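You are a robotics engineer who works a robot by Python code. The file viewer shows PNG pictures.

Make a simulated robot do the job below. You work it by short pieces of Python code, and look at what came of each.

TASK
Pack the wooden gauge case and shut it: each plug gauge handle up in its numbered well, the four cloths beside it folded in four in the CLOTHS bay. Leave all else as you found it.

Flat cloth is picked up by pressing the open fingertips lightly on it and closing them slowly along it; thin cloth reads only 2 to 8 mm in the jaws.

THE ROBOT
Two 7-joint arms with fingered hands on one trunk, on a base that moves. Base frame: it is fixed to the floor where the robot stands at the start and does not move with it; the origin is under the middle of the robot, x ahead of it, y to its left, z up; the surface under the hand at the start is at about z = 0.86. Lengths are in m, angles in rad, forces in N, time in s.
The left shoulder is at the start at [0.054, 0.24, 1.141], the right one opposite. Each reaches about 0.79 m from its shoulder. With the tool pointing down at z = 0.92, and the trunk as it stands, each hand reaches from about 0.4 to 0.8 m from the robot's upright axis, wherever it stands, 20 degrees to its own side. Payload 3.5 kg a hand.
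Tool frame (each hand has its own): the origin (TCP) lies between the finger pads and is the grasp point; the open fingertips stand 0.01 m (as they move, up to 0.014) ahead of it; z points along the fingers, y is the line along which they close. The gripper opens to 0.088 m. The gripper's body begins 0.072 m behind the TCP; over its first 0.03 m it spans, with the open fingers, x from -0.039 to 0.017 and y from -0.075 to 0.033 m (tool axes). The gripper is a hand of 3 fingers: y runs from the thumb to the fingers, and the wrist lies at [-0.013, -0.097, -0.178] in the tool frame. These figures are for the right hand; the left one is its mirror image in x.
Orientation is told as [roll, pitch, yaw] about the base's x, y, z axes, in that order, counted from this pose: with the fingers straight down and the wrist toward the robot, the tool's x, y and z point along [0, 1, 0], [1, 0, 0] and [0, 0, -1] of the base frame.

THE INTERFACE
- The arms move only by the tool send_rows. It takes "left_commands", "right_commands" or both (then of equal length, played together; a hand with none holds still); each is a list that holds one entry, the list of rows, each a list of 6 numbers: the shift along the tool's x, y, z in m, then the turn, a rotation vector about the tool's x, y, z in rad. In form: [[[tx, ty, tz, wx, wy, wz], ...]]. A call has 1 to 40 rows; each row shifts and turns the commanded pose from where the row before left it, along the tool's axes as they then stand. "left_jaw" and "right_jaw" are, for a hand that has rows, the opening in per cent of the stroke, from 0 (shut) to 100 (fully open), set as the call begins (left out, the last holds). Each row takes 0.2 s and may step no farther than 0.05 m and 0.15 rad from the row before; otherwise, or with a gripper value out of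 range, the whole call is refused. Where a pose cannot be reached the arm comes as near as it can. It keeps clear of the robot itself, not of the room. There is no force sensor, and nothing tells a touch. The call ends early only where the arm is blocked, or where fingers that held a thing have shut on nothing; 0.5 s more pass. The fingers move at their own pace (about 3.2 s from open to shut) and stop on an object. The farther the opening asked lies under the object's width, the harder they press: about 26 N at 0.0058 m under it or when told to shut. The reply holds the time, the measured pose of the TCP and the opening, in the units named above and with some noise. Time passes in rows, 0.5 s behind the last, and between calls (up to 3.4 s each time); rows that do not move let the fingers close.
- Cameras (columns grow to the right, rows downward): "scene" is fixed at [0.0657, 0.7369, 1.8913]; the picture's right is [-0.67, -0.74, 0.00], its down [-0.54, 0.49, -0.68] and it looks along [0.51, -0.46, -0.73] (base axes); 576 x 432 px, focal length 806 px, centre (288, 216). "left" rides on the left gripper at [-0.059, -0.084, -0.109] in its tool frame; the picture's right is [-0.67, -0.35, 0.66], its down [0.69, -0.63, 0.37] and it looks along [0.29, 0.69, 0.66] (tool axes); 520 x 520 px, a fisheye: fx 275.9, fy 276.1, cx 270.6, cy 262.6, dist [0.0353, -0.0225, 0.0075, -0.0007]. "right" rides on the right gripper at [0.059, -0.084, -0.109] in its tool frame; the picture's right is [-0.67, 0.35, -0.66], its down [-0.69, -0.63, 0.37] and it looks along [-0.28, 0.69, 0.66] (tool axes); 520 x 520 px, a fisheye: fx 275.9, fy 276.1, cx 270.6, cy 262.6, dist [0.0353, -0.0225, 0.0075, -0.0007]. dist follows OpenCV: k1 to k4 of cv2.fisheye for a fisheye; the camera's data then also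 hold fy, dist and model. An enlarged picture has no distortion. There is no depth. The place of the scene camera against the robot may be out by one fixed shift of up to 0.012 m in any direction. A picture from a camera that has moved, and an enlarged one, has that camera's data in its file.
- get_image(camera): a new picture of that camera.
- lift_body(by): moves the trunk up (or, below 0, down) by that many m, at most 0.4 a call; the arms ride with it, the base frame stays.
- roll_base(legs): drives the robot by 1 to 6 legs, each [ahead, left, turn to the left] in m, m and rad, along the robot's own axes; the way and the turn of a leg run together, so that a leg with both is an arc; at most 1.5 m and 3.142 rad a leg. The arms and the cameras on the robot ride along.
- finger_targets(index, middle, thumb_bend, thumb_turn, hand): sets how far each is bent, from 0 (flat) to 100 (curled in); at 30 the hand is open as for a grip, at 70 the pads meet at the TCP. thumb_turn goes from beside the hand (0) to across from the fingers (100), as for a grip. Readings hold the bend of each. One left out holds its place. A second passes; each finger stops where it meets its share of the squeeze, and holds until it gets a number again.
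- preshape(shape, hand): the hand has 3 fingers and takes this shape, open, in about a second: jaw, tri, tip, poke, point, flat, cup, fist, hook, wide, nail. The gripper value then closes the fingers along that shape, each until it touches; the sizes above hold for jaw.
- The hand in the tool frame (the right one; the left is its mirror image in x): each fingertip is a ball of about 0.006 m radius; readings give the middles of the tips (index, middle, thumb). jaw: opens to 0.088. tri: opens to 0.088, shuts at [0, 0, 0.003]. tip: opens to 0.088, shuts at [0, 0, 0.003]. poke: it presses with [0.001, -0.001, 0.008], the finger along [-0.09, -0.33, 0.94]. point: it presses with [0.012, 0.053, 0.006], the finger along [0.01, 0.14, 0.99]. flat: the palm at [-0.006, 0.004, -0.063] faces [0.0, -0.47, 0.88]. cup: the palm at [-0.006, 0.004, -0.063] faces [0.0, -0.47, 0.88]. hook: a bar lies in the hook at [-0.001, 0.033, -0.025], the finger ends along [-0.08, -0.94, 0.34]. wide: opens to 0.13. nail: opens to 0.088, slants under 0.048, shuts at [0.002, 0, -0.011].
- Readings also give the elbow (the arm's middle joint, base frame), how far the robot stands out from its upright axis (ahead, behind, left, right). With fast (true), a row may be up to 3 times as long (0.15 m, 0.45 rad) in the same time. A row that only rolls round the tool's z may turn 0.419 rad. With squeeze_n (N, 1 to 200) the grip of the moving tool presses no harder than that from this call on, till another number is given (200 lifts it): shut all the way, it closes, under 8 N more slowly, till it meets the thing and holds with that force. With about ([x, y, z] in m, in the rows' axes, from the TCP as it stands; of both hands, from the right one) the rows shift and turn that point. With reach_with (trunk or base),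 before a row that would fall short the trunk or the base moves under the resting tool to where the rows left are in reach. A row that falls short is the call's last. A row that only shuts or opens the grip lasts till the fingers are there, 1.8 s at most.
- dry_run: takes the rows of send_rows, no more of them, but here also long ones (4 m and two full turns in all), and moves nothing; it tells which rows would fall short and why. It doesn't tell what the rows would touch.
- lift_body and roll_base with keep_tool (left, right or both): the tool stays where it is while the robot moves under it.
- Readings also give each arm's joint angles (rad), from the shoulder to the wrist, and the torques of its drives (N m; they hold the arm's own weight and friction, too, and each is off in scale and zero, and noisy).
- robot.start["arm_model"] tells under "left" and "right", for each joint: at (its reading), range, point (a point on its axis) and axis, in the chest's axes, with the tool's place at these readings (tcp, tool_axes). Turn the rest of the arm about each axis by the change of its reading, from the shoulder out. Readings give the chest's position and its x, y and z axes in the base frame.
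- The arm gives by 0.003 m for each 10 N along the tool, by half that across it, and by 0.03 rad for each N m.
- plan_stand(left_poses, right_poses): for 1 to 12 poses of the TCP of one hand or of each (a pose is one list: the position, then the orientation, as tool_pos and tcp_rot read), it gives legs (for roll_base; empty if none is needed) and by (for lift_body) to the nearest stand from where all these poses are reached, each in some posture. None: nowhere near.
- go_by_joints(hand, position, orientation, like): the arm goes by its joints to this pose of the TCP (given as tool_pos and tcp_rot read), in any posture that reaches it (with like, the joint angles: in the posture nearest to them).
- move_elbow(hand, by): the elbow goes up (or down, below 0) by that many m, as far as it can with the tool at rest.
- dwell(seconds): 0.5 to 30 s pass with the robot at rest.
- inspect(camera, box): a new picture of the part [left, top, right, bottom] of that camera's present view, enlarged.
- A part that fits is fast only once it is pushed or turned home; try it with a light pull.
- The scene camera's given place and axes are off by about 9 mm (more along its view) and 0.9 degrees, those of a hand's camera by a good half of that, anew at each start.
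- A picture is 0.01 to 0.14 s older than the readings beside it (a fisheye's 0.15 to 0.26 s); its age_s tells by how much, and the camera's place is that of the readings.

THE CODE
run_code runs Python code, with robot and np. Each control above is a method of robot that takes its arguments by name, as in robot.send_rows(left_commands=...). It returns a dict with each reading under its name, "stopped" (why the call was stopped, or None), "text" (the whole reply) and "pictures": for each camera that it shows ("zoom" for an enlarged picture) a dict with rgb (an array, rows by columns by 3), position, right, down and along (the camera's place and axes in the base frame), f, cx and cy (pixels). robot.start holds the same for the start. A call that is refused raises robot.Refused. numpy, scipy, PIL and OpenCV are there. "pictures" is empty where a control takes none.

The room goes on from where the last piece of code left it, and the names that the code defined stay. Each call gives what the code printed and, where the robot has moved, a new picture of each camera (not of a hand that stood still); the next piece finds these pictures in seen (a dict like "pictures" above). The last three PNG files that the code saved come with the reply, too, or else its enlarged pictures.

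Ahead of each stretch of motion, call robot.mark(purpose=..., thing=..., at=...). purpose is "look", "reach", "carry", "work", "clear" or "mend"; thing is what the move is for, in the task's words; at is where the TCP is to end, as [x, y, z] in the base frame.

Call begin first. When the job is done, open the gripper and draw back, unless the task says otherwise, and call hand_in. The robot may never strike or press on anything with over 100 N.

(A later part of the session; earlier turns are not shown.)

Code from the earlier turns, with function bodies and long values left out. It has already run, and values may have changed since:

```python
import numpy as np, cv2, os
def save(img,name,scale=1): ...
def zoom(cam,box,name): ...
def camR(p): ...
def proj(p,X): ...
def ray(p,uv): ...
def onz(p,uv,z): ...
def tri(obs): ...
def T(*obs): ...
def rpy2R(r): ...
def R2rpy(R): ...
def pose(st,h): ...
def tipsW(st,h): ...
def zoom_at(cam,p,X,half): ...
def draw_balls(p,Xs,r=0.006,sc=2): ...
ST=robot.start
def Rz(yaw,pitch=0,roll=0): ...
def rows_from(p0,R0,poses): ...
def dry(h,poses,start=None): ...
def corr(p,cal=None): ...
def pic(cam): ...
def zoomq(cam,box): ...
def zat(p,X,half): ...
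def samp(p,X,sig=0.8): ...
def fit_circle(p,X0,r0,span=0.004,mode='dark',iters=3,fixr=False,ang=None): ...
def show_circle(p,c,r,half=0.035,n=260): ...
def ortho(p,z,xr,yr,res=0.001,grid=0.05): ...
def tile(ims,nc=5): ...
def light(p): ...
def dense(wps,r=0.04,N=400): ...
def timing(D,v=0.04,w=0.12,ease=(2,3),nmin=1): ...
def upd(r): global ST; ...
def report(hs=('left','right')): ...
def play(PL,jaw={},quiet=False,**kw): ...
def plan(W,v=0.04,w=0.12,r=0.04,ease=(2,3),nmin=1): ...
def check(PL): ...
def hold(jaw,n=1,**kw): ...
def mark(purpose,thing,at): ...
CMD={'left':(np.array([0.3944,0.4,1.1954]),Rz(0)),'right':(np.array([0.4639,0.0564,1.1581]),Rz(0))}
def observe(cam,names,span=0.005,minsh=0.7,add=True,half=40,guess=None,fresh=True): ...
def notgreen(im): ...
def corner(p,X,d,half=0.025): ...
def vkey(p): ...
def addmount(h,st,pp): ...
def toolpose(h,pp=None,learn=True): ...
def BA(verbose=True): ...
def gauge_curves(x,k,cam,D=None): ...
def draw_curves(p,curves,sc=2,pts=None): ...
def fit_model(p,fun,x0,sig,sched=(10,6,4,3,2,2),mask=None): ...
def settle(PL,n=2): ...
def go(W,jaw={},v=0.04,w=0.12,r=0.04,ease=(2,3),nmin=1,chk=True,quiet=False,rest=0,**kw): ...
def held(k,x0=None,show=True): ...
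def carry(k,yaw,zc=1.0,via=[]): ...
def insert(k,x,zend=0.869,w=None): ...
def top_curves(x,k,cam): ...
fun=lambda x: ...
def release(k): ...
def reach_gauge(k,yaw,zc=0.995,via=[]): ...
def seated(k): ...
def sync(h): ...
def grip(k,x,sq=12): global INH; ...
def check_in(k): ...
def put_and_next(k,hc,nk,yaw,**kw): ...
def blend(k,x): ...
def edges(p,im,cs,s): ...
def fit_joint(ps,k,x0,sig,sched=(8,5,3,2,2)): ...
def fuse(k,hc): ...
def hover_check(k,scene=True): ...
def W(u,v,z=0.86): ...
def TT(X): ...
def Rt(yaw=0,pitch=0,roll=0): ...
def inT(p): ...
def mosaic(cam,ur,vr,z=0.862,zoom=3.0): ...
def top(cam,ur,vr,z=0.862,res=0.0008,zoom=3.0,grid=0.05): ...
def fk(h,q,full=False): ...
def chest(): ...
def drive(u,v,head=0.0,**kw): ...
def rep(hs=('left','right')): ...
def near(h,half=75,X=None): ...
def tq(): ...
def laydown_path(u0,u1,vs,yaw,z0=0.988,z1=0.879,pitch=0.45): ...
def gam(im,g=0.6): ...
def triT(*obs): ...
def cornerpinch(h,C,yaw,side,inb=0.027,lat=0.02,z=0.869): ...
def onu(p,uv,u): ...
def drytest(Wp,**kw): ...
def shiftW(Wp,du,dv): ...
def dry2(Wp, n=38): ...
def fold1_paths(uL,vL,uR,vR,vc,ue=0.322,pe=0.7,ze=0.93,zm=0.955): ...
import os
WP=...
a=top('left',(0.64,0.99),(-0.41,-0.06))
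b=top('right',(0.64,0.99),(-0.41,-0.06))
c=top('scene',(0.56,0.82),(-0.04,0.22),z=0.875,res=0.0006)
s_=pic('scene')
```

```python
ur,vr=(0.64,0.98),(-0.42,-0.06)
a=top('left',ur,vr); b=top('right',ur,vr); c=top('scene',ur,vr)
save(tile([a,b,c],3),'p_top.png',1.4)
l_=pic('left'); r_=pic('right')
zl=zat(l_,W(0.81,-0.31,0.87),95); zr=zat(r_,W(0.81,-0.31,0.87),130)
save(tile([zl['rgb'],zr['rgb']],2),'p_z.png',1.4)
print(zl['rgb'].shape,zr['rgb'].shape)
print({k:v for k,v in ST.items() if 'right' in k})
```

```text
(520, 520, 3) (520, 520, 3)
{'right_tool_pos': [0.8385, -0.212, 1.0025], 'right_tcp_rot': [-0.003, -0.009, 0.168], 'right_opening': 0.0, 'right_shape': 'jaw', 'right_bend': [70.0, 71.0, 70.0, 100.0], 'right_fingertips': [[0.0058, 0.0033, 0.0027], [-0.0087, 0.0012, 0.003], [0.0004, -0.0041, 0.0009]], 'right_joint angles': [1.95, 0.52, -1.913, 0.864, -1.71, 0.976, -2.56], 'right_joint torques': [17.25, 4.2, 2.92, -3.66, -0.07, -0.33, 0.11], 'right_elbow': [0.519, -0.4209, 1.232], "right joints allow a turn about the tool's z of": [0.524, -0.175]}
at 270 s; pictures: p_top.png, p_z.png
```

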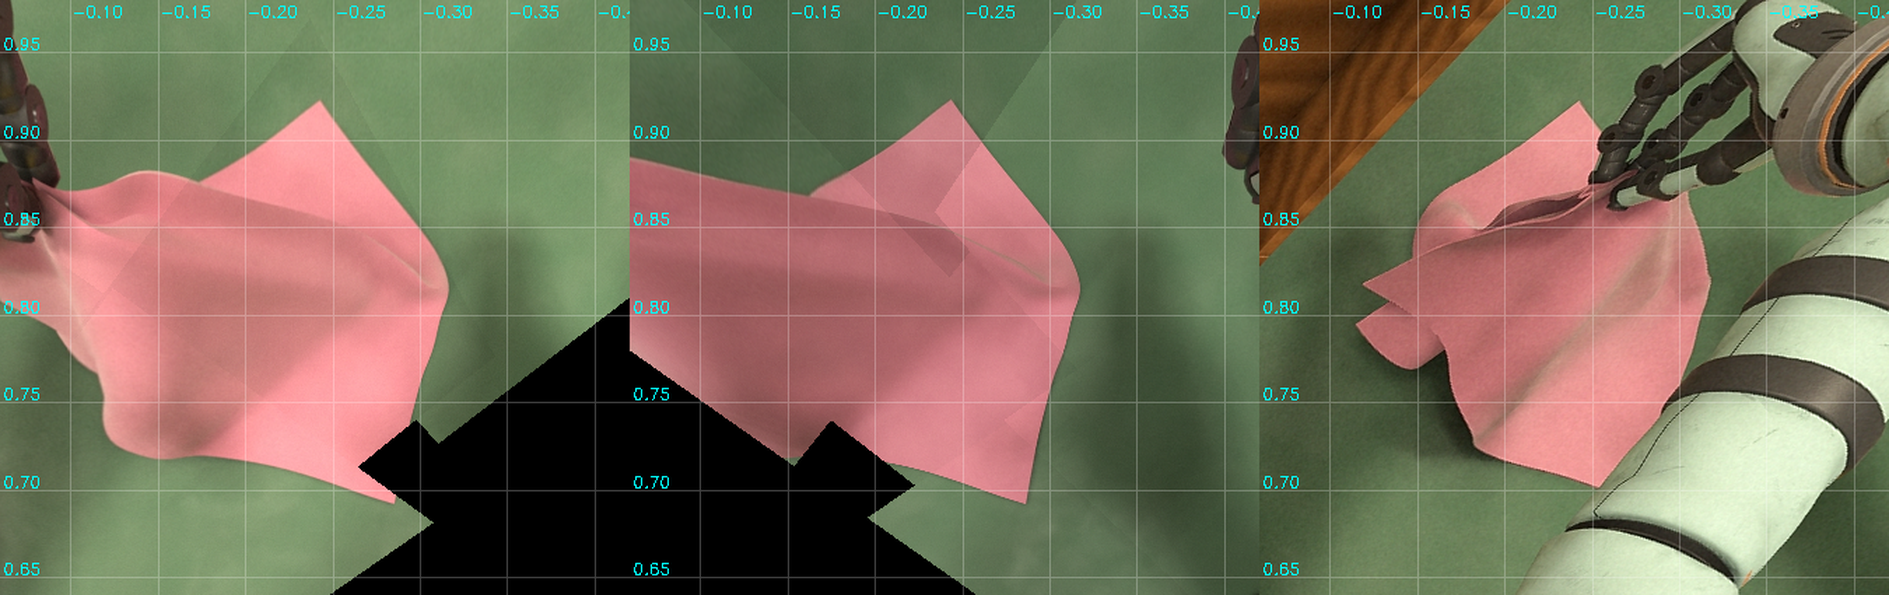

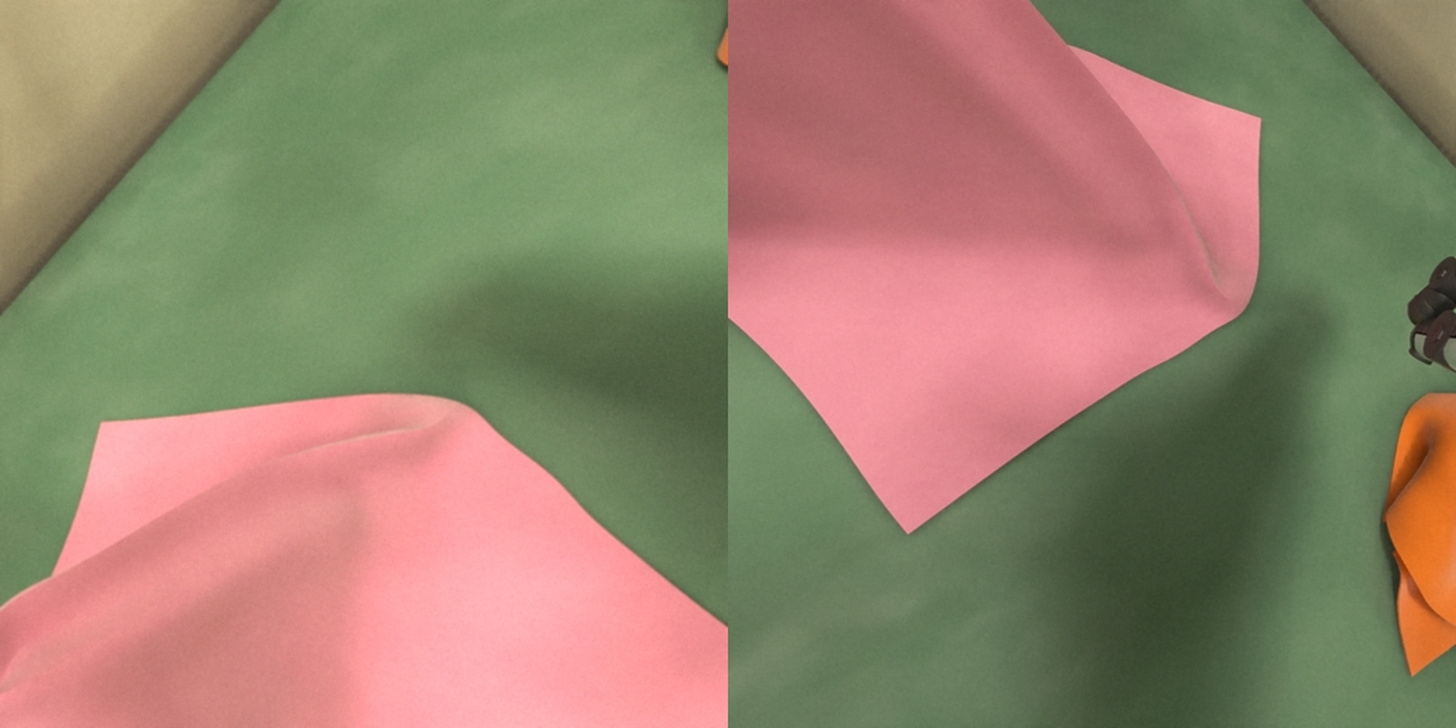

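```python
for u in (0.80,0.812,0.83,0.86,0.90):
    print(u); dry2({'right':[(W(u,-0.291,0.93),Rt(0.1)),(W(u,-0.291,0.868),Rt(0.1))]},n=8)
def pose6(p,R): return [float(x) for x in np.r_[p,R2rpy(R)]]
r=robot.plan_stand(left_poses=[pose6(W(0.79,-0.139,1.0),Rt(0))],right_poses=[pose6(W(0.825,-0.291,0.868),Rt(0.1))]); print(r['text'])
print({k:v for k,v in ST.items() if not k.startswith(('left','right')) and k not in ('pictures','text')})
for du,dv in [(0.02,0.05),(0.025,0.05)]:
  for ue,pe in [(0.325,0.75),(0.33,0.85)]:
    o=fold1_paths(0.79,-0.139,0.812,-0.291,-0.262+dv,ue,pe)
    o['left'][0]=o['left'][1]=(W(0.79,-0.139,0.99),Rt(0))
    for k in range(3,8):
        o['left'][k]=(o['left'][k][0]+W(0,0.03,0)-W(0,0,0),o['left'][k][1]); o['right'][k]=(o['right'][k][0]+W(0,-0.03,0)-W(0,0,0),o['right'][k][1])
    print(du,dv,ue,pe); dry2(shiftW(o,du,dv))
```

```text
0.8
per 4 | right hand would fall short: row 6, 7 (row 6: the arm is stretched; short by 0.007 m and 0.0 rad; the last pose is in reach with the trunk moved by -0.1 m; with reach_with the robot looks for a place from which the rows are in reach)
0.812
per 4 | right hand would fall short: row 4, 7 (row 4: joint 7 at its end (1 is at the shoulder); short by 0.02 m and 0.017 rad; the last pose is in reach with the trunk moved by -0.15 m; with reach_with the robot looks for a place from which the rows are in reach)
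0.83
per 4 | right hand would fall short: row 3, 4, 7 (row 3: joint 7 at its end (1 is at the shoulder); short by 0.018 m and 0.017 rad; the last pose is in reach with the trunk moved by -0.2 m; with reach_with the robot looks for a place from which the rows are in reach)
0.86
per 4 | right hand would fall short: row 2, 3, 4, 7 (row 2: joint 7 at its end (1 is at the shoulder); short by 0.015 m and 0.017 rad; the last pose is in reach with the trunk moved by -0.15 m; with reach_with the robot looks for a place from which the rows are in reach)
0.9
per 4 | right hand would fall short: row 2, 3, 4, 8 (row 2: joint 7 at its end (1 is at the shoulder); short by 0.036 m and 0.017 rad; no clear posture reaches the last pose from here; it does with the base 0.1 m ahead and 0.0 to the left and the trunk moved by -0.15; with reach_with the robot looks for a place from which the rows are in reach)
legs: [[0.15, 0.075, 0.0]]
by: 0.0
{'stopped': None, 't': 270.4, 'trunk travel left (down, up)': [-0.223, 0.232], 'robot x, y, heading': [0.1137, -0.2459, 0.169], 'stands out': [0.76, 0.25, 0.34, 0.32], 'chest position': [0.1321, -0.2445, 1.146], 'chest axes': [[0.9746, 0.1692, -0.1466], [-0.1711, 0.9853, -0.0002], [0.1444, 0.0253, 0.9892]], 'arm_model': {'left': {'at': [0.0857, 1.76837, 0.76149, 1.95425, 2.32042, -1.90154, 1.14459], 'range': [[-1.15192, 2.96706], [-0.40143, 2.56563], [-2.56563, 2.56563], [0.03491, 2.51327], [-2.86234, 2.86234], [-2.86234, 2.86234], [-3.00197, 3.00197]], 'point': [[0.0369, 0.1711, 0.0012], [0.0386, 0.2384, 0.0014], [0.0393, 0.327, 0.0193], [0.0601, 0.5291, 0.0823], [0.1232, 0.5071, 0.1511], [0.2417, 0.408, 0.2691], [0.2809, 0.4082, 0.2306]], 'axis': [[0.001, -0.9548, -0.2971], [0.9961, -0.0252, 0.0842], [-0.008, -0.9801, -0.1984], [0.7507, 0.1252, -0.6486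], [-0.6096, 0.5096, -0.6072], [-0.9092, -0.3584, -0.2118], [-0.7124, -0.003, 0.7017]], 'slides': [False, False, False, False, False, False, False], 'tcp': [0.3636, 0.396, 0.1074], 'tool_axes': [[-0.0012, 1.0, 0.0031], [0.9892, 0.0008, 0.1466], [0.1466, 0.0032, -0.9892]]}, 'right': {'at': [2.31954, 0.64001, -1.49575, 1.68965, -2.10085, 1.71252, -2.10434], 'range': [[-1.15192, 2.96706], [-0.40143, 2.56563], [-2.56563, 2.56563], [0.03491, 2.51327], [-2.86234, 2.86234], [-2.86234, 2.86234], [-3.00197, 3.00197]], 'point': [[0.037, -0.1749, 0.0006], [0.0515, -0.2325, 0.0325], [0.1137, -0.2442, 0.0969], [0.2645, -0.2433, 0.2471], [0.2949, -0.1531, 0.2591], [0.3162, 0.0393, 0.2413], [0.3553, 0.0394, 0.2027]], 'axis': [[-0.0005, -0.9558, 0.2939], [0.6825, -0.2151, -0.6985], [0.6889, -0.1299, 0.7132], [-0.6989, 0.142, 0.701], [0.1093, 0.9898, -0.0916], [-0.1674, 0.4423, -0.8811], [0.7123, 0.0021, -0.7019]], 'slides': [False, False, False, False, False, False, False], 'tcp': [0.438, 0.0525, 0.0796], 'tool_axes': [[-0.0008, 1.0, 0.0022], [0.9892, 0.0004, 0.1464], [0.1464, 0.0023, -0.9892]]}}}
0.02 0.05 0.325 0.75
per 4 | every row is in reach
0.02 0.05 0.33 0.85
per 4 | every row is in reach
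0.025 0.05 0.325 0.75
per 4 | every row is in reach
0.025 0.05 0.33 0.85
per 4 | every row is in reach
at 270 s; pictures: scene
```

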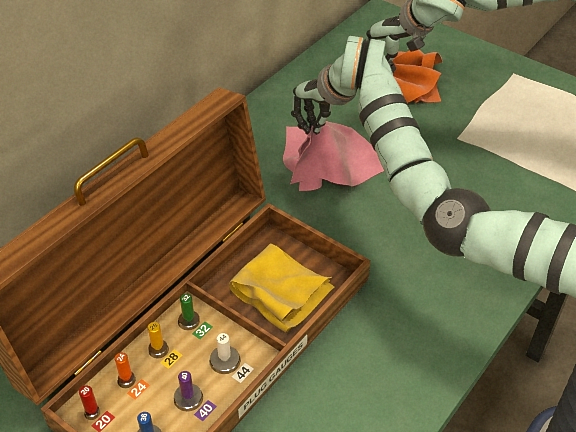

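```python
mark('mend','pink cloth',W(0.808,-0.291,0.867))
cl=CMD['left']
drive(0.095,-0.215,keep_tool='left')
rep()
go({'right':[(W(0.808,-0.291,0.93),Rt(0.17,0.01),0.02),(W(0.808,-0.291,0.892),Rt(0.17,0.01))]},jaw={'right':52},v=0.022,ease=(2,3),rest=2)
rep(('right',))
ur,vr=(0.68,0.94),(-0.38,-0.18)
a=top('left',ur,vr,res=0.0005); b=top('right',ur,vr,res=0.0005)
save(tile([a,b,near('right',110)['rgb']],3),'p_top.png',1.2)
```

```text
base [ 0.0939 -0.2145  0.    ] 0.0024 None 272.4
left T [ 0.7892 -0.1416  0.9996] cmd [ 0.7894 -0.1418  0.9994] rpy [ 0.005  0.002 -0.007] open 0.0 elbowT [0.47 0.03 1.1 ] q [1.438, 0.389, -0.649, 1.025, 1.127, -1.695, 1.189]
right T [ 0.8147 -0.3042  1.0026] cmd [ 0.8149 -0.304   1.0024] rpy [-0.003 -0.01  -0.004] open 0.0 elbowT [ 0.46 -0.46  1.23] q [1.95, 0.52, -1.913, 0.864, -1.71, 0.976, -2.56]
right pos [ 0.8462 -0.1484  0.8922] rpy [-0.003  0.01   0.34 ] err mm [ 0.2 -0.5  0.2] rot err [-0.003 -0.001 -0.003] open 0.0451 elbow [0.544, -0.364, 1.164]
t 274.8 stopped None
right T [ 0.8081 -0.2915  0.8922] cmd [ 0.808 -0.291  0.892] rpy [-0.003  0.01   0.167] open 0.0451 elbowT [ 0.47 -0.45  1.16] q [1.744, 0.445, -1.874, 0.799, -1.714, 0.766, -2.639]
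at 275 s; pictures: scene, right, p_top.png
```

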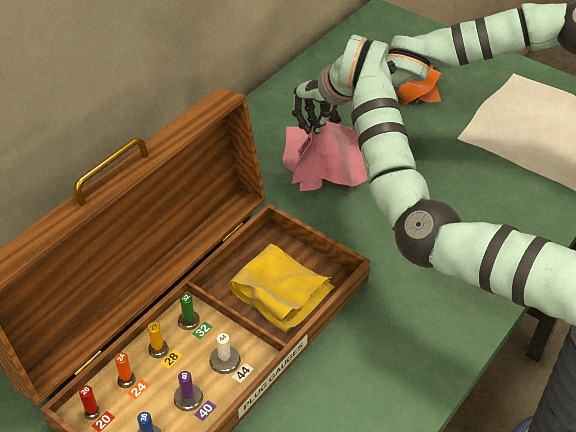

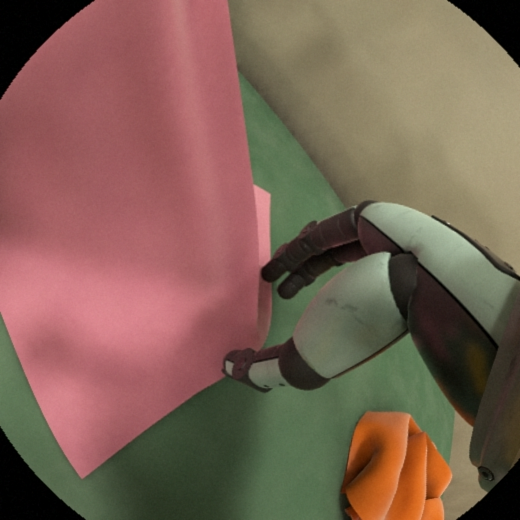

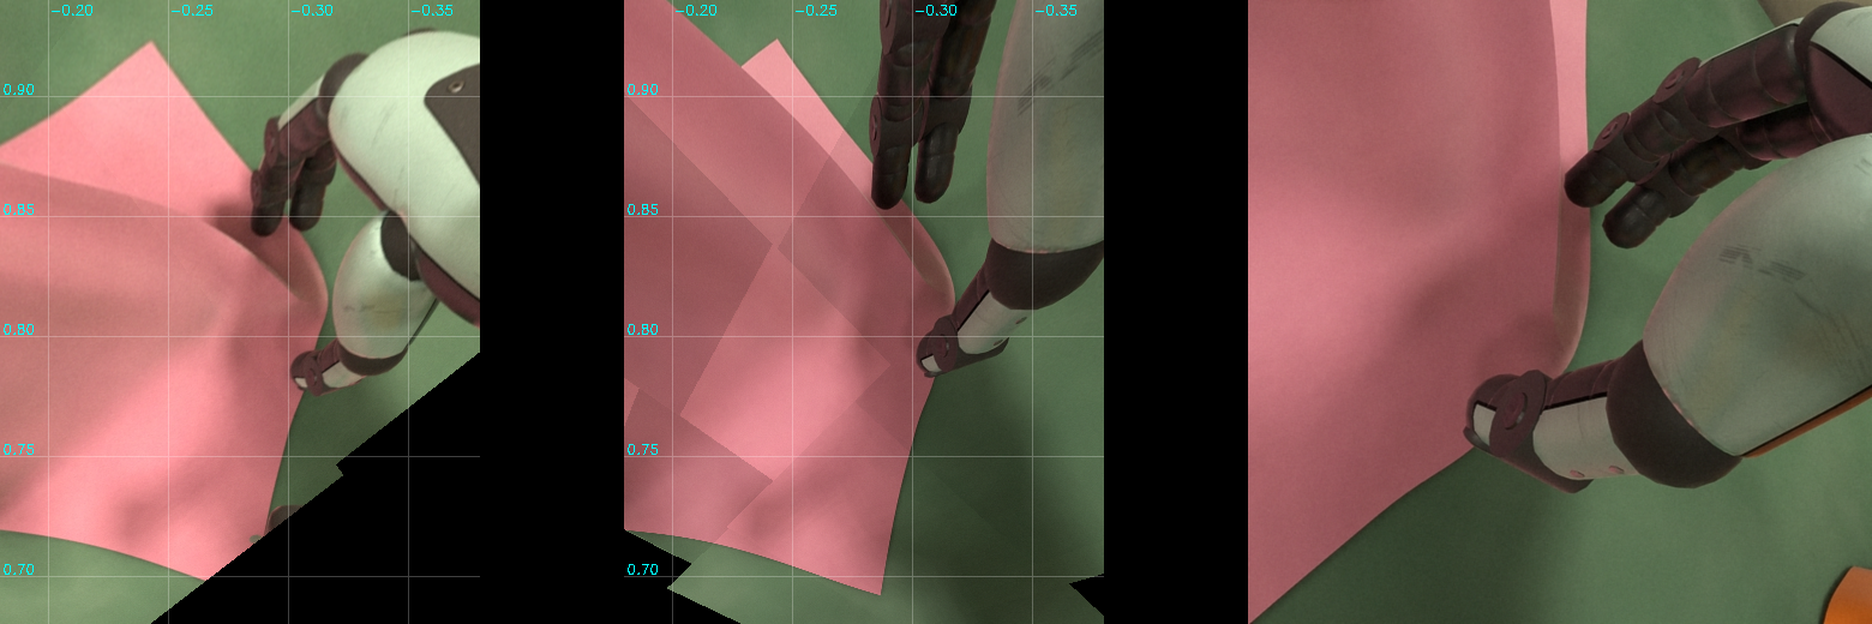

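```python
go({'right':[(W(0.809,-0.289,0.8678),Rt(0.17,0.01))]},v=0.015,ease=(1,2))
hold({'right':0},10,squeeze_n=7)
print(ST['right_bend'],ST['right_fingertips'])
l_=pic('left')
save(tile([zat(l_,toolpose('right')[0],45)['rgb'],near('right',70)['rgb']],2),'p_z.png',1.4)
```

```text
right pos [ 0.8472 -0.146   0.8706] rpy [-0.003  0.004  0.34 ] err mm [ 0.6 -0.2  2.8] rot err [-0.001 -0.007 -0.003] open 0.0451 elbow [0.542, -0.356, 1.146]
t 276.0 stopped None
right pos [ 0.8468 -0.1461  0.8716] rpy [-0.003  0.007  0.339] err mm [ 0.2 -0.3  3.8] rot err [-0.002 -0.004 -0.004] open 0.0 elbow [0.542, -0.355, 1.146]
t 280.4 stopped None
[70.0, 70.0, 70.0, 100.0] [[0.0054, 0.0029, 0.0039], [-0.0089, 0.0041, 0.0044], [-0.0002, -0.0083, 0.0029]]
at 280 s; pictures: scene, right, p_z.png
```

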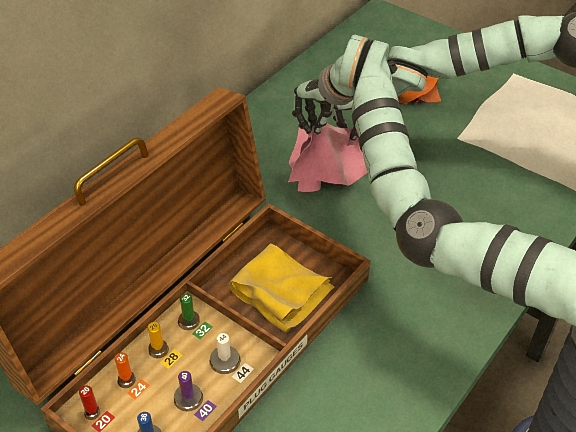

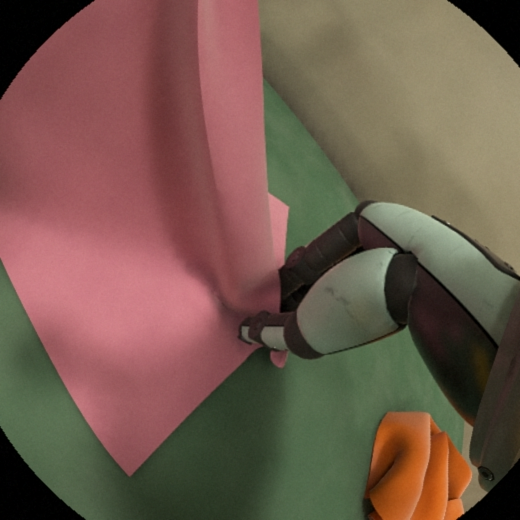

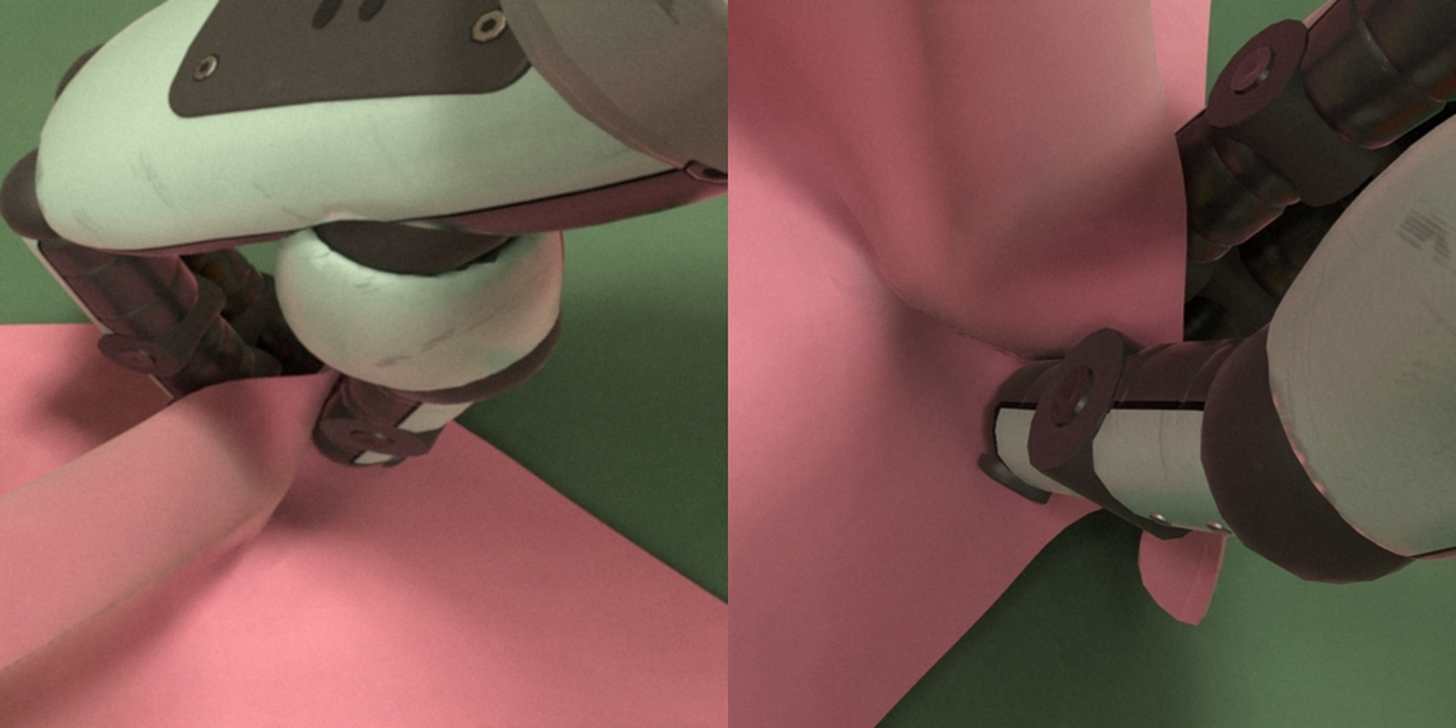

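```python
mark('work','pink cloth',W(0.58,-0.11,0.879))
go({'right':[(W(0.806,-0.312,0.925),Rt(0.1),0.03),(W(0.79,-0.349,0.998),Rt(0.0))]},v=0.025,ease=(3,2),squeeze_n=9)
vc=-0.22; hw=0.105
go({'left':[(W(0.60,vc+hw,1.003),Rt(0,0.15))],'right':[(W(0.60,vc-hw,1.003),Rt(0,0.15))]},v=0.035,ease=(2,2))
rep()
s_=pic('scene')
save(tile([zat(s_,W(0.60,vc,0.93),80)['rgb'],near('left',200)['rgb'],near('right',200)['rgb']],3),'p_lift.png',1.0)
```

```text
right pos [ 0.8373 -0.2081  0.9988] rpy [-0.004  0.     0.171] err mm [-0.9  0.   0.8] rot err [-0.004 -0.001 -0.002] open 0.0 elbow [0.533, -0.424, 1.254]
t 282.6 stopped None
left pos [ 0.6097 -0.0104  1.0025] rpy [-0.005  0.147  0.169] err mm [-1.1 -0.2 -0.5] rot err [-0.004 -0.004 -0.003] open 0.0 elbow [0.402, 0.212, 1.069]
right pos [ 0.6456 -0.2163  1.0031] rpy [0.002 0.148 0.171] err mm [-1.3  0.8  0.1] rot err [ 0.002 -0.002 -0.002] open 0.0 elbow [0.49, -0.483, 1.328]
t 284.7 stopped None
left T [ 0.5989 -0.115   1.0025] cmd [ 0.6   -0.115  1.003] rpy [-0.005  0.147 -0.004] open 0.0 elbowT [0.43 0.14 1.07] q [1.218, 0.702, -0.679, 1.937, 1.777, -2.37, 2.009]
right T [ 0.5989 -0.324   1.0031] cmd [ 0.6   -0.325  1.003] rpy [ 0.002  0.148 -0.002] open 0.0 elbowT [ 0.4  -0.56  1.33] q [2.239, 0.958, -2.028, 1.96, -1.974, 1.075, -1.937]
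at 285 s; pictures: scene, right, left, p_lift.png
```

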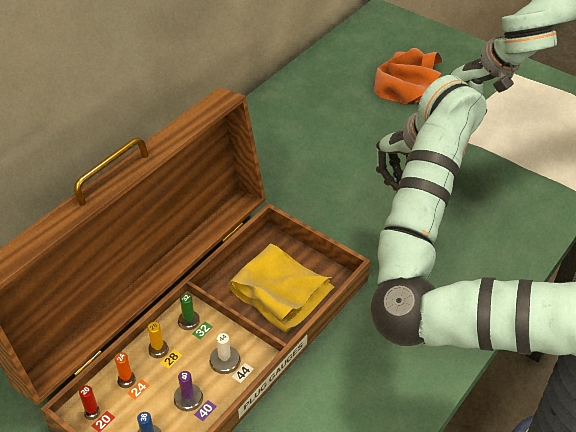

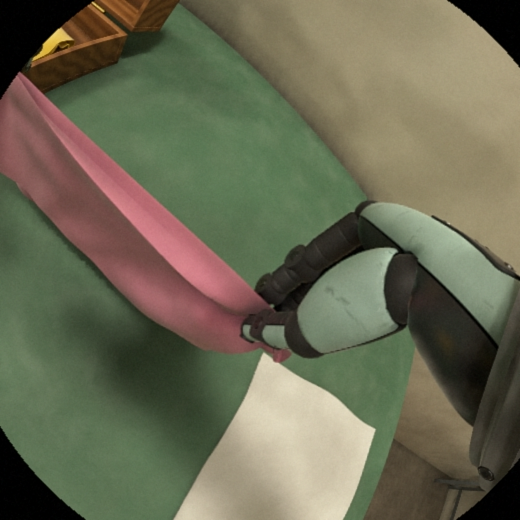

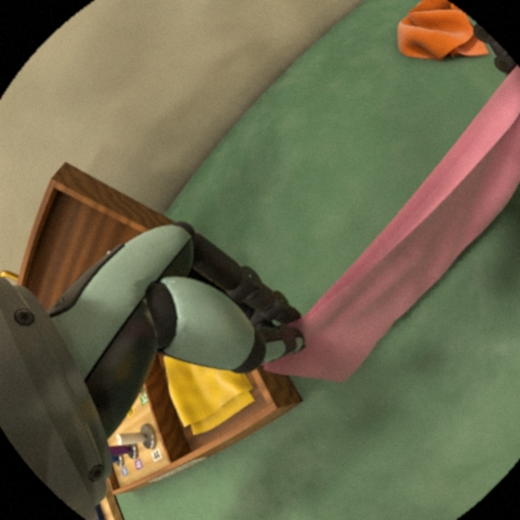

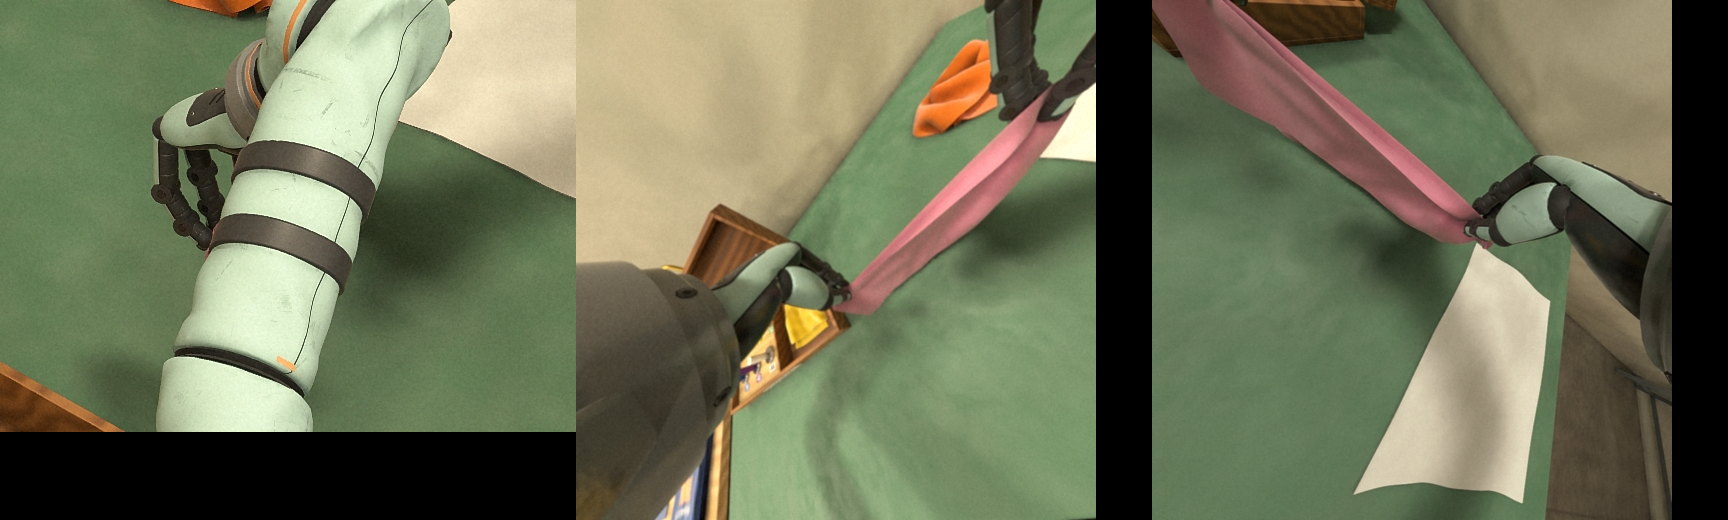

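```python
def both(wps,vc,hw): return {h:[(W(w[0],vc+s*hw,w[1]),Rt(0,w[2]))+tuple(w[3:]) for w in wps] for h,s in (('left',1),('right',-1))}
go(both([(0.42,0.998,0.48,0.05),(0.333,0.958,0.75,0.02),(0.324,0.928,0.75)],vc,0.1055),v=0.035,ease=(2,3),rest=1)
rep()
s_=pic('scene')
save(tile([zat(s_,W(0.34,vc,0.89),80)['rgb'],near('left',200)['rgb'],near('right',200)['rgb']],3),'p_edge.png',1.0)
```

```text
left pos [ 0.3381 -0.0575  0.9281] rpy [-0.002  0.752  0.173] err mm [-0.8 -0.3  0.1] rot err [-0.002  0.002  0.002] open 0.0 elbow [0.376, 0.246, 1.071]
right pos [ 0.3742 -0.2649  0.928 ] rpy [0.    0.749 0.169] err mm [-0.9  0.1  0. ] rot err [ 0.    -0.001 -0.004] open 0.0 elbow [0.471, -0.418, 1.367]
t 288.2 stopped None
left T [ 0.3232 -0.1147  0.9281] cmd [ 0.324  -0.1145  0.928 ] rpy [-0.002  0.752  0.   ] open 0.0 elbowT [0.41 0.18 1.07] q [1.18, 0.852, -1.023, 2.506, 2.272, -2.185, 2.611]
right T [ 0.3231 -0.3252  0.928 ] cmd [ 0.324  -0.3255  0.928 ] rpy [-0.     0.749 -0.004] open 0.0 elbowT [ 0.39 -0.49  1.37] q [2.435, 0.745, -2.314, 2.515, -1.52, 0.627, -1.553]
at 289 s; pictures: scene, right, left, p_edge.png
```

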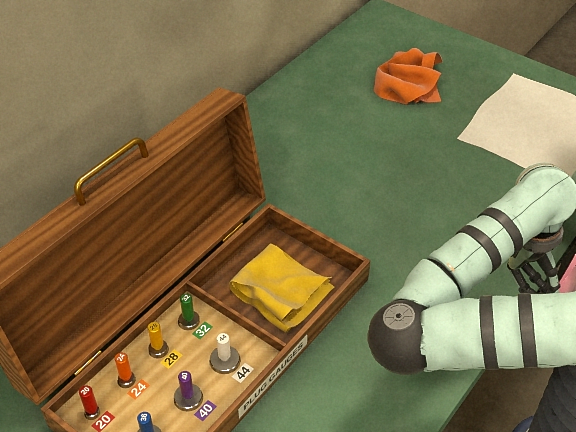

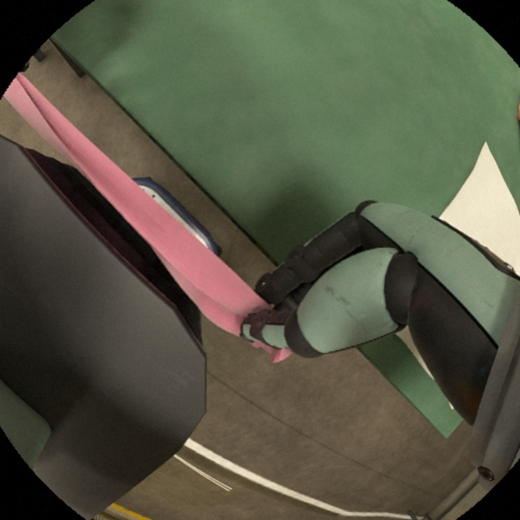

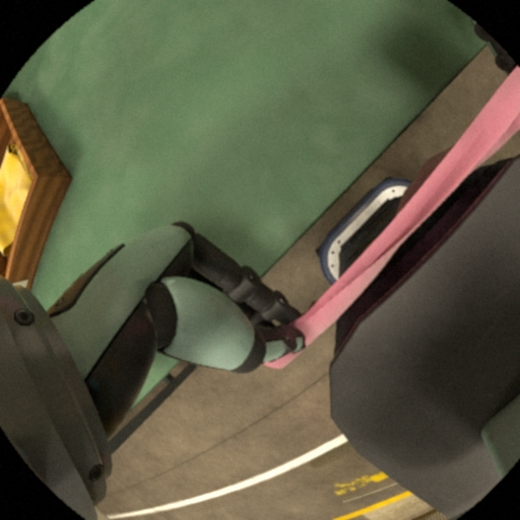

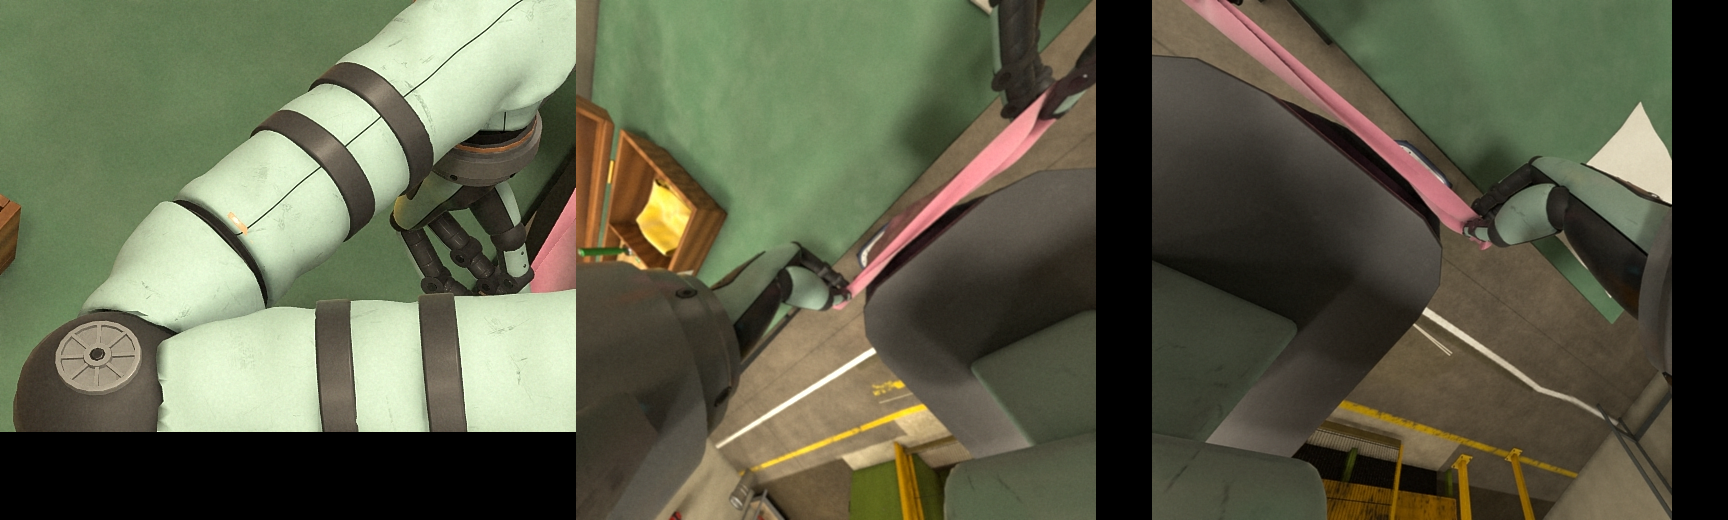

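```python
go(both([(0.37,0.925,0.68,0.03),(0.44,0.908,0.55,0.04),(0.52,0.888,0.45,0.03),(0.575,0.8795,0.38)],vc,0.1058),v=0.025,ease=(2,3),rest=1)
rep()
ur,vr=(0.40,0.64),(-0.39,-0.05)
a=top('left',ur,vr,res=0.0006); b=top('right',ur,vr,res=0.0006)
save(tile([a,b],2),'p_top.png',1.6)
```

```text
left pos [ 0.5849 -0.0138  0.8792] rpy [-0.002  0.386  0.174] err mm [-1.2 -0.  -0.3] rot err [-0.003  0.006  0.002] open 0.0 elbow [0.374, 0.2, 0.998]
right pos [ 0.6204 -0.2218  0.8793] rpy [0.    0.379 0.171] err mm [-2.   0.4 -0.2] rot err [ 0.    -0.001 -0.002] open 0.0 elbow [0.522, -0.431, 1.284]
t 293.5 stopped None
left T [ 0.5738 -0.114   0.8792] cmd [ 0.575  -0.1142  0.8795] rpy [-0.002  0.386  0.001] open 0.0 elbowT [0.4  0.13 1.  ] q [0.993, 0.604, -0.726, 1.817, 1.639, -2.25, 1.854]
right T [ 0.5731 -0.3251  0.8793] cmd [ 0.575  -0.3258  0.8795] rpy [-0.     0.379 -0.002] open 0.0 elbowT [ 0.44 -0.51  1.28] q [2.101, 0.745, -2.232, 1.845, -1.785, 0.794, -1.88]
at 293 s; pictures: scene, right, left, p_top.png
```

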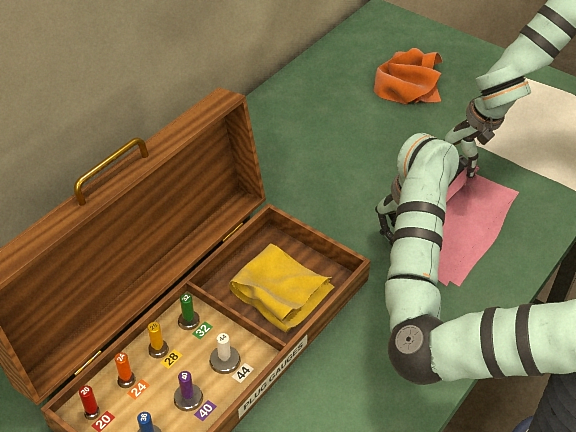

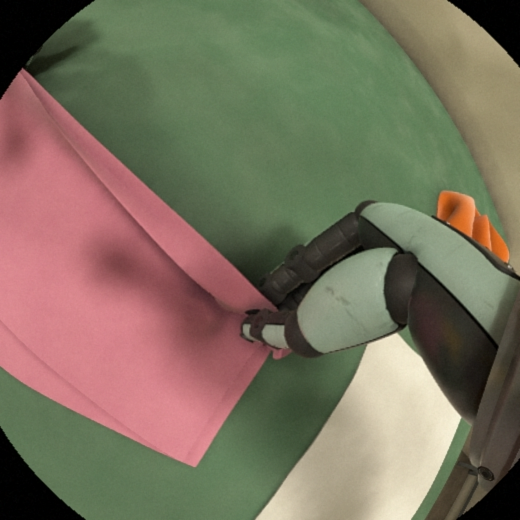

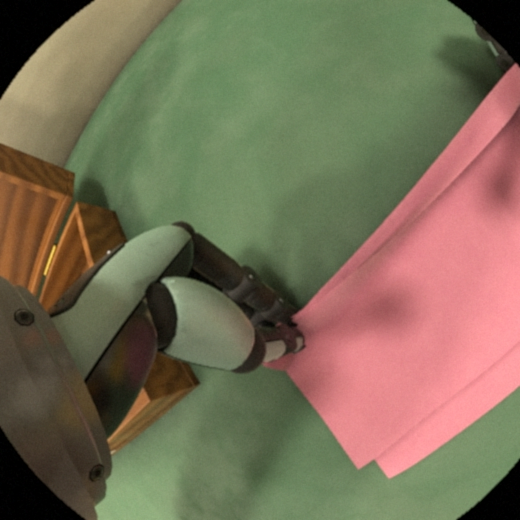

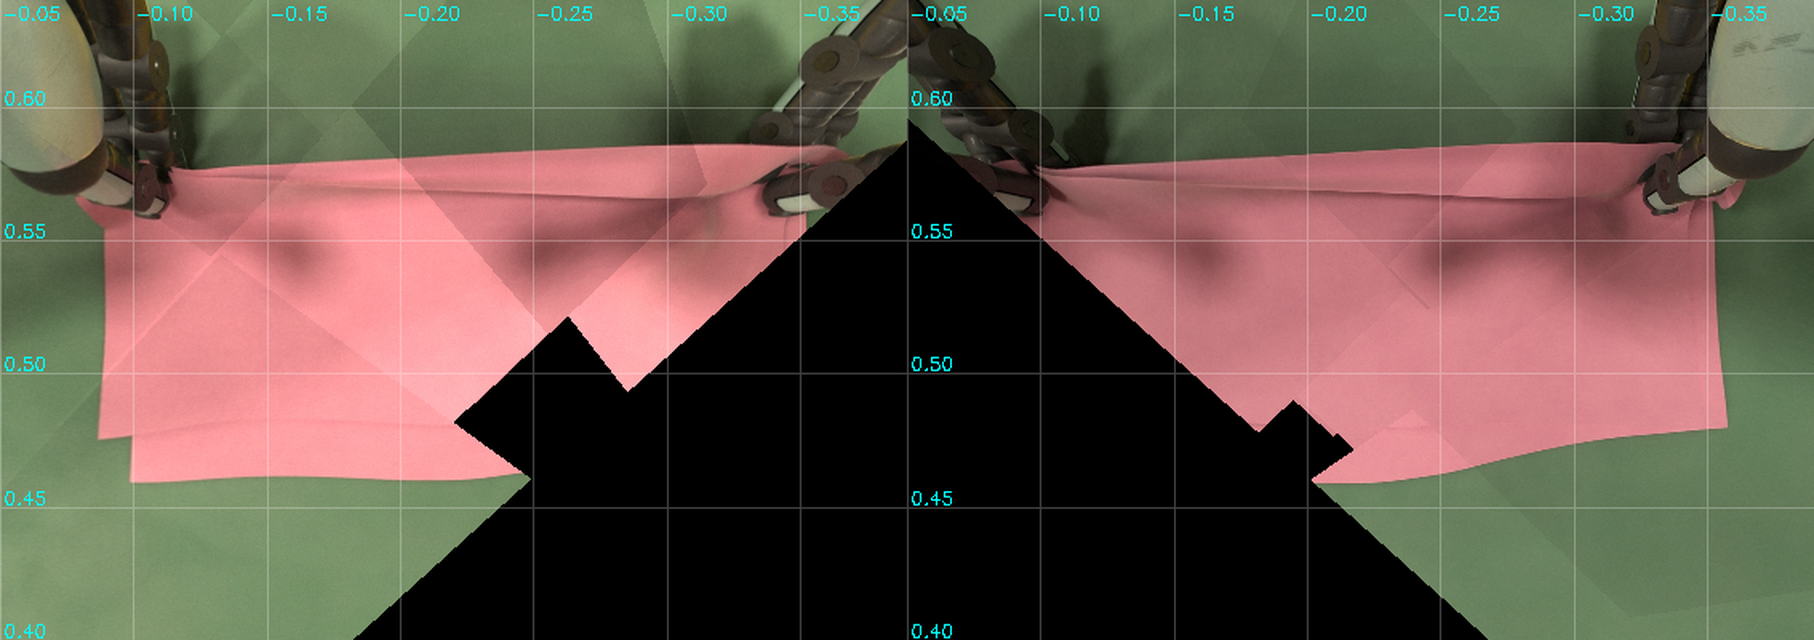

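```python
mark('clear','pink cloth',W(0.60,-0.114,0.92))
hold({'left':34,'right':34},4)
go(both([(0.588,0.895,0.38,0.01),(0.612,0.925,0.3)],vc,0.1058),v=0.018,ease=(2,0))
mark('reach','pink cloth',W(0.525,-0.22,0.8685))
go({'left':[(W(0.60,-0.13,0.955),Rt(-0.4,0.15),0.03),(W(0.53,-0.21,0.95),Rt(-1.45,0.0))],'right':[(W(0.62,-0.36,0.965),Rt(0.15,0.15),0.03),(W(0.56,-0.47,0.985),Rt(0.55,0.0))]},jaw={'left':56,'right':52},v=0.035,w=0.14,ease=(0,3),rest=2)
rep()
ur,vr=(0.42,0.66),(-0.39,-0.05)
a=top('left',ur,vr,res=0.0006); b=top('right',ur,vr,res=0.0006)
save(tile([a,b],2),'p_top.png',1.6)
```

```text
left pos [ 0.5859 -0.0123  0.8792] rpy [0.    0.384 0.173] err mm [-0.2  1.5 -0.3] rot err [-0.001  0.004  0.   ] open 0.0307 elbow [0.374, 0.2, 0.998]
right pos [ 0.622  -0.2218  0.8792] rpy [0.    0.379 0.171] err mm [-0.4  0.4 -0.3] rot err [ 0.    -0.001 -0.002] open 0.0293 elbow [0.522, -0.431, 1.284]
t 296.0 stopped None
left pos [ 0.6228 -0.006   0.9249] rpy [-0.003  0.304  0.171] err mm [ 0.3  1.4 -0.1] rot err [-0.004  0.003 -0.001] open 0.0307 elbow [0.393, 0.194, 1.023]
right pos [ 0.6579 -0.2153  0.9243] rpy [0.    0.3   0.173] err mm [-1.   0.6 -0.7] rot err [-0.  0.  0.] open 0.0293 elbow [0.512, -0.436, 1.303]
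t 297.5 stopped None
left pos [ 0.5579 -0.1148  0.9495] rpy [ 0.002  0.002 -1.281] err mm [-0.3  1.1 -0.5] rot err [ 0.002 -0.001 -0.004] open 0.0478 elbow [0.377, 0.155, 0.967]
right pos [ 0.6322 -0.3667  0.9845] rpy [ 0.002 -0.002  0.724] err mm [-0.2  0.1 -0.5] rot err [ 0.003 -0.     0.001] open 0.0437 elbow [0.4, -0.645, 1.281]
t 301.4 stopped None
left T [ 0.5299 -0.2089  0.9495] cmd [ 0.53 -0.21  0.95] rpy [ 0.002  0.002 -1.454] open 0.0478 elbowT [0.4  0.09 0.97] q [0.937, 0.412, -0.485, 1.908, 1.808, -1.977, 0.365]
right T [ 0.5598 -0.4698  0.9845] cmd [ 0.56  -0.47   0.985] rpy [ 0.002 -0.002  0.551] open 0.0437 elbowT [ 0.28 -0.7   1.28] q [2.169, 1.59, -2.19, 2.18, -1.857, 0.613, -2.784]
at 301 s; pictures: scene, right, left, p_top.png
```

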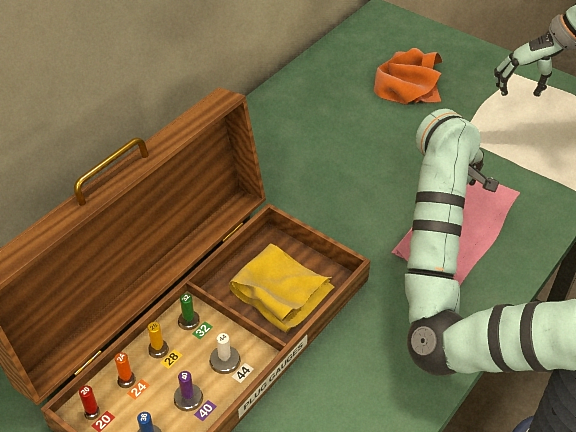

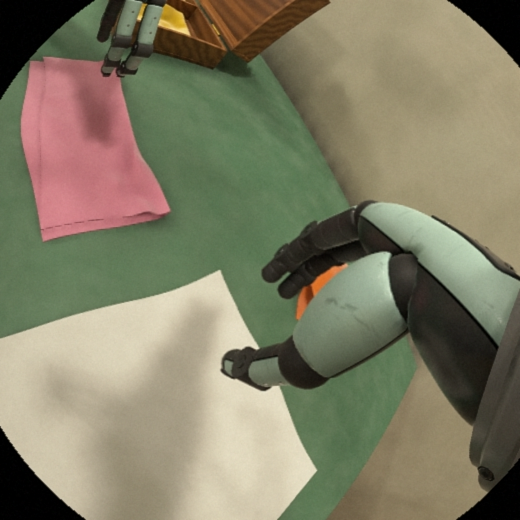

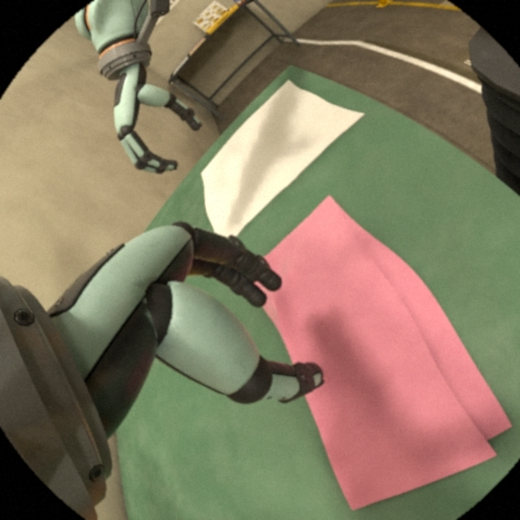

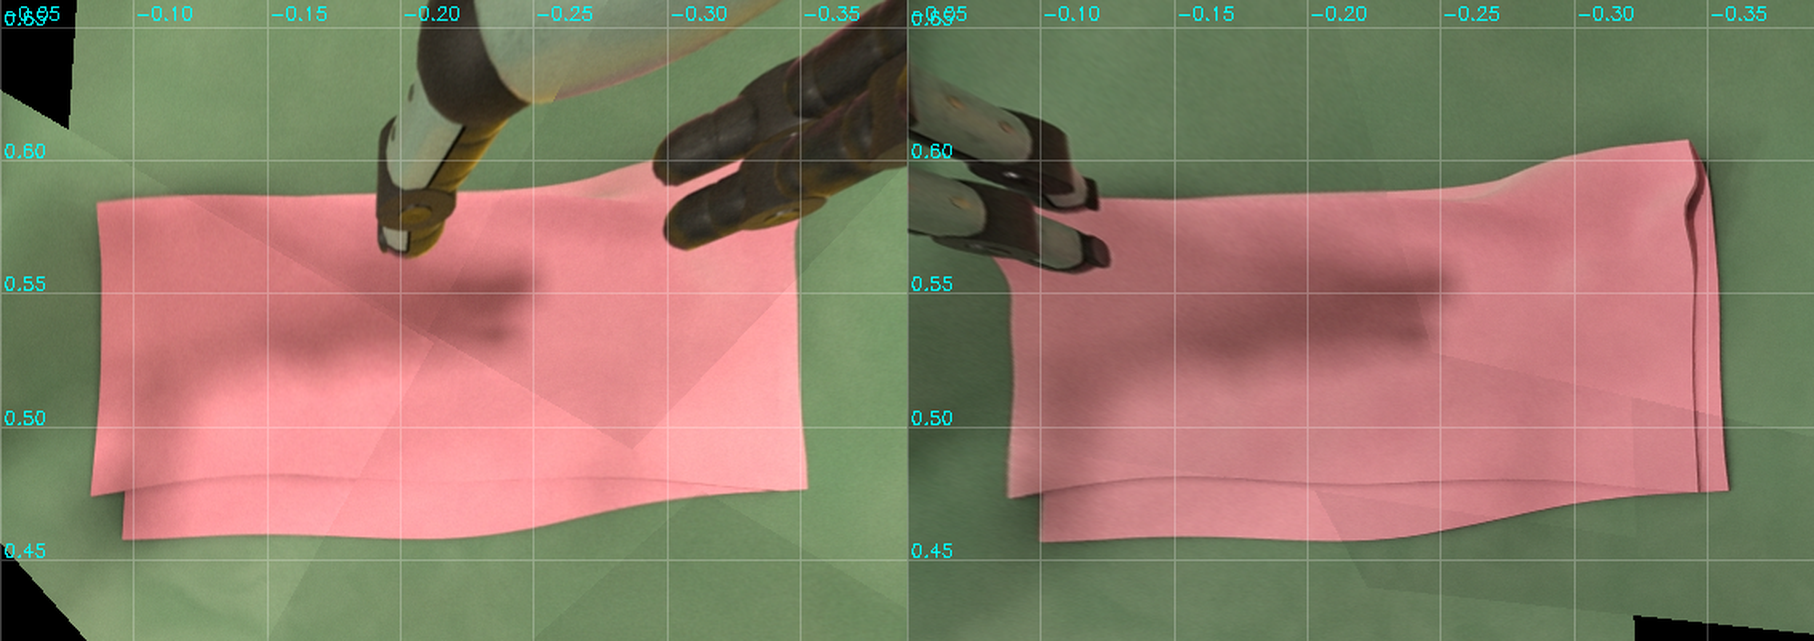

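```python
Pp=W(0.530,-0.224,0.8685)
go({'left':[(W(0.530,-0.224,0.905),Rt(-1.56),0.015),(Pp,Rt(-1.56))]},v=0.03,ease=(1,3))
hold({'left':0},10,squeeze_n=7)
print(ST['left_bend'],ST['left_fingertips'])
mark('carry','pink cloth',W(0.729,0.085,0.897))
go({'left':[(W(0.530,-0.224,1.005),Rt(-1.56))]},v=0.025,ease=(3,2),squeeze_n=10)
r_=pic('right'); 
save(np.concatenate([zat(r_,W(0.53,-0.224,0.94),75)['rgb'],near('left',130)['rgb']],1),'p_lift.png',1.4)
```

```text
left pos [ 0.56   -0.129   0.8702] rpy [ 0.002 -0.005 -1.384] err mm [-0.6  0.6  1.7] rot err [-0.005 -0.003  0.003] open 0.048 elbow [0.346, 0.127, 0.924]
t 302.9 stopped None
left pos [ 0.5596 -0.1287  0.8709] rpy [ 0.003 -0.004 -1.386] err mm [-1.   0.9  2.4] rot err [-0.003 -0.004  0.001] open 0.0 elbow [0.3471, 0.127, 0.924]
t 307.4 stopped None
[71.0, 71.0, 67.0, 100.0] [[-0.006, 0.0011, 0.0031], [0.0092, 0.0027, 0.003], [0.0014, -0.0124, 0.0035]]
left pos [ 0.5597 -0.1283  1.005 ] rpy [ 0.002 -0.004 -1.384] err mm [-0.9  1.3  0. ] rot err [-0.004 -0.003  0.003] open 0.0 elbow [0.409, 0.151, 1.011]
t 309.5 stopped None
at 310 s; pictures: scene, left, p_lift.png
```

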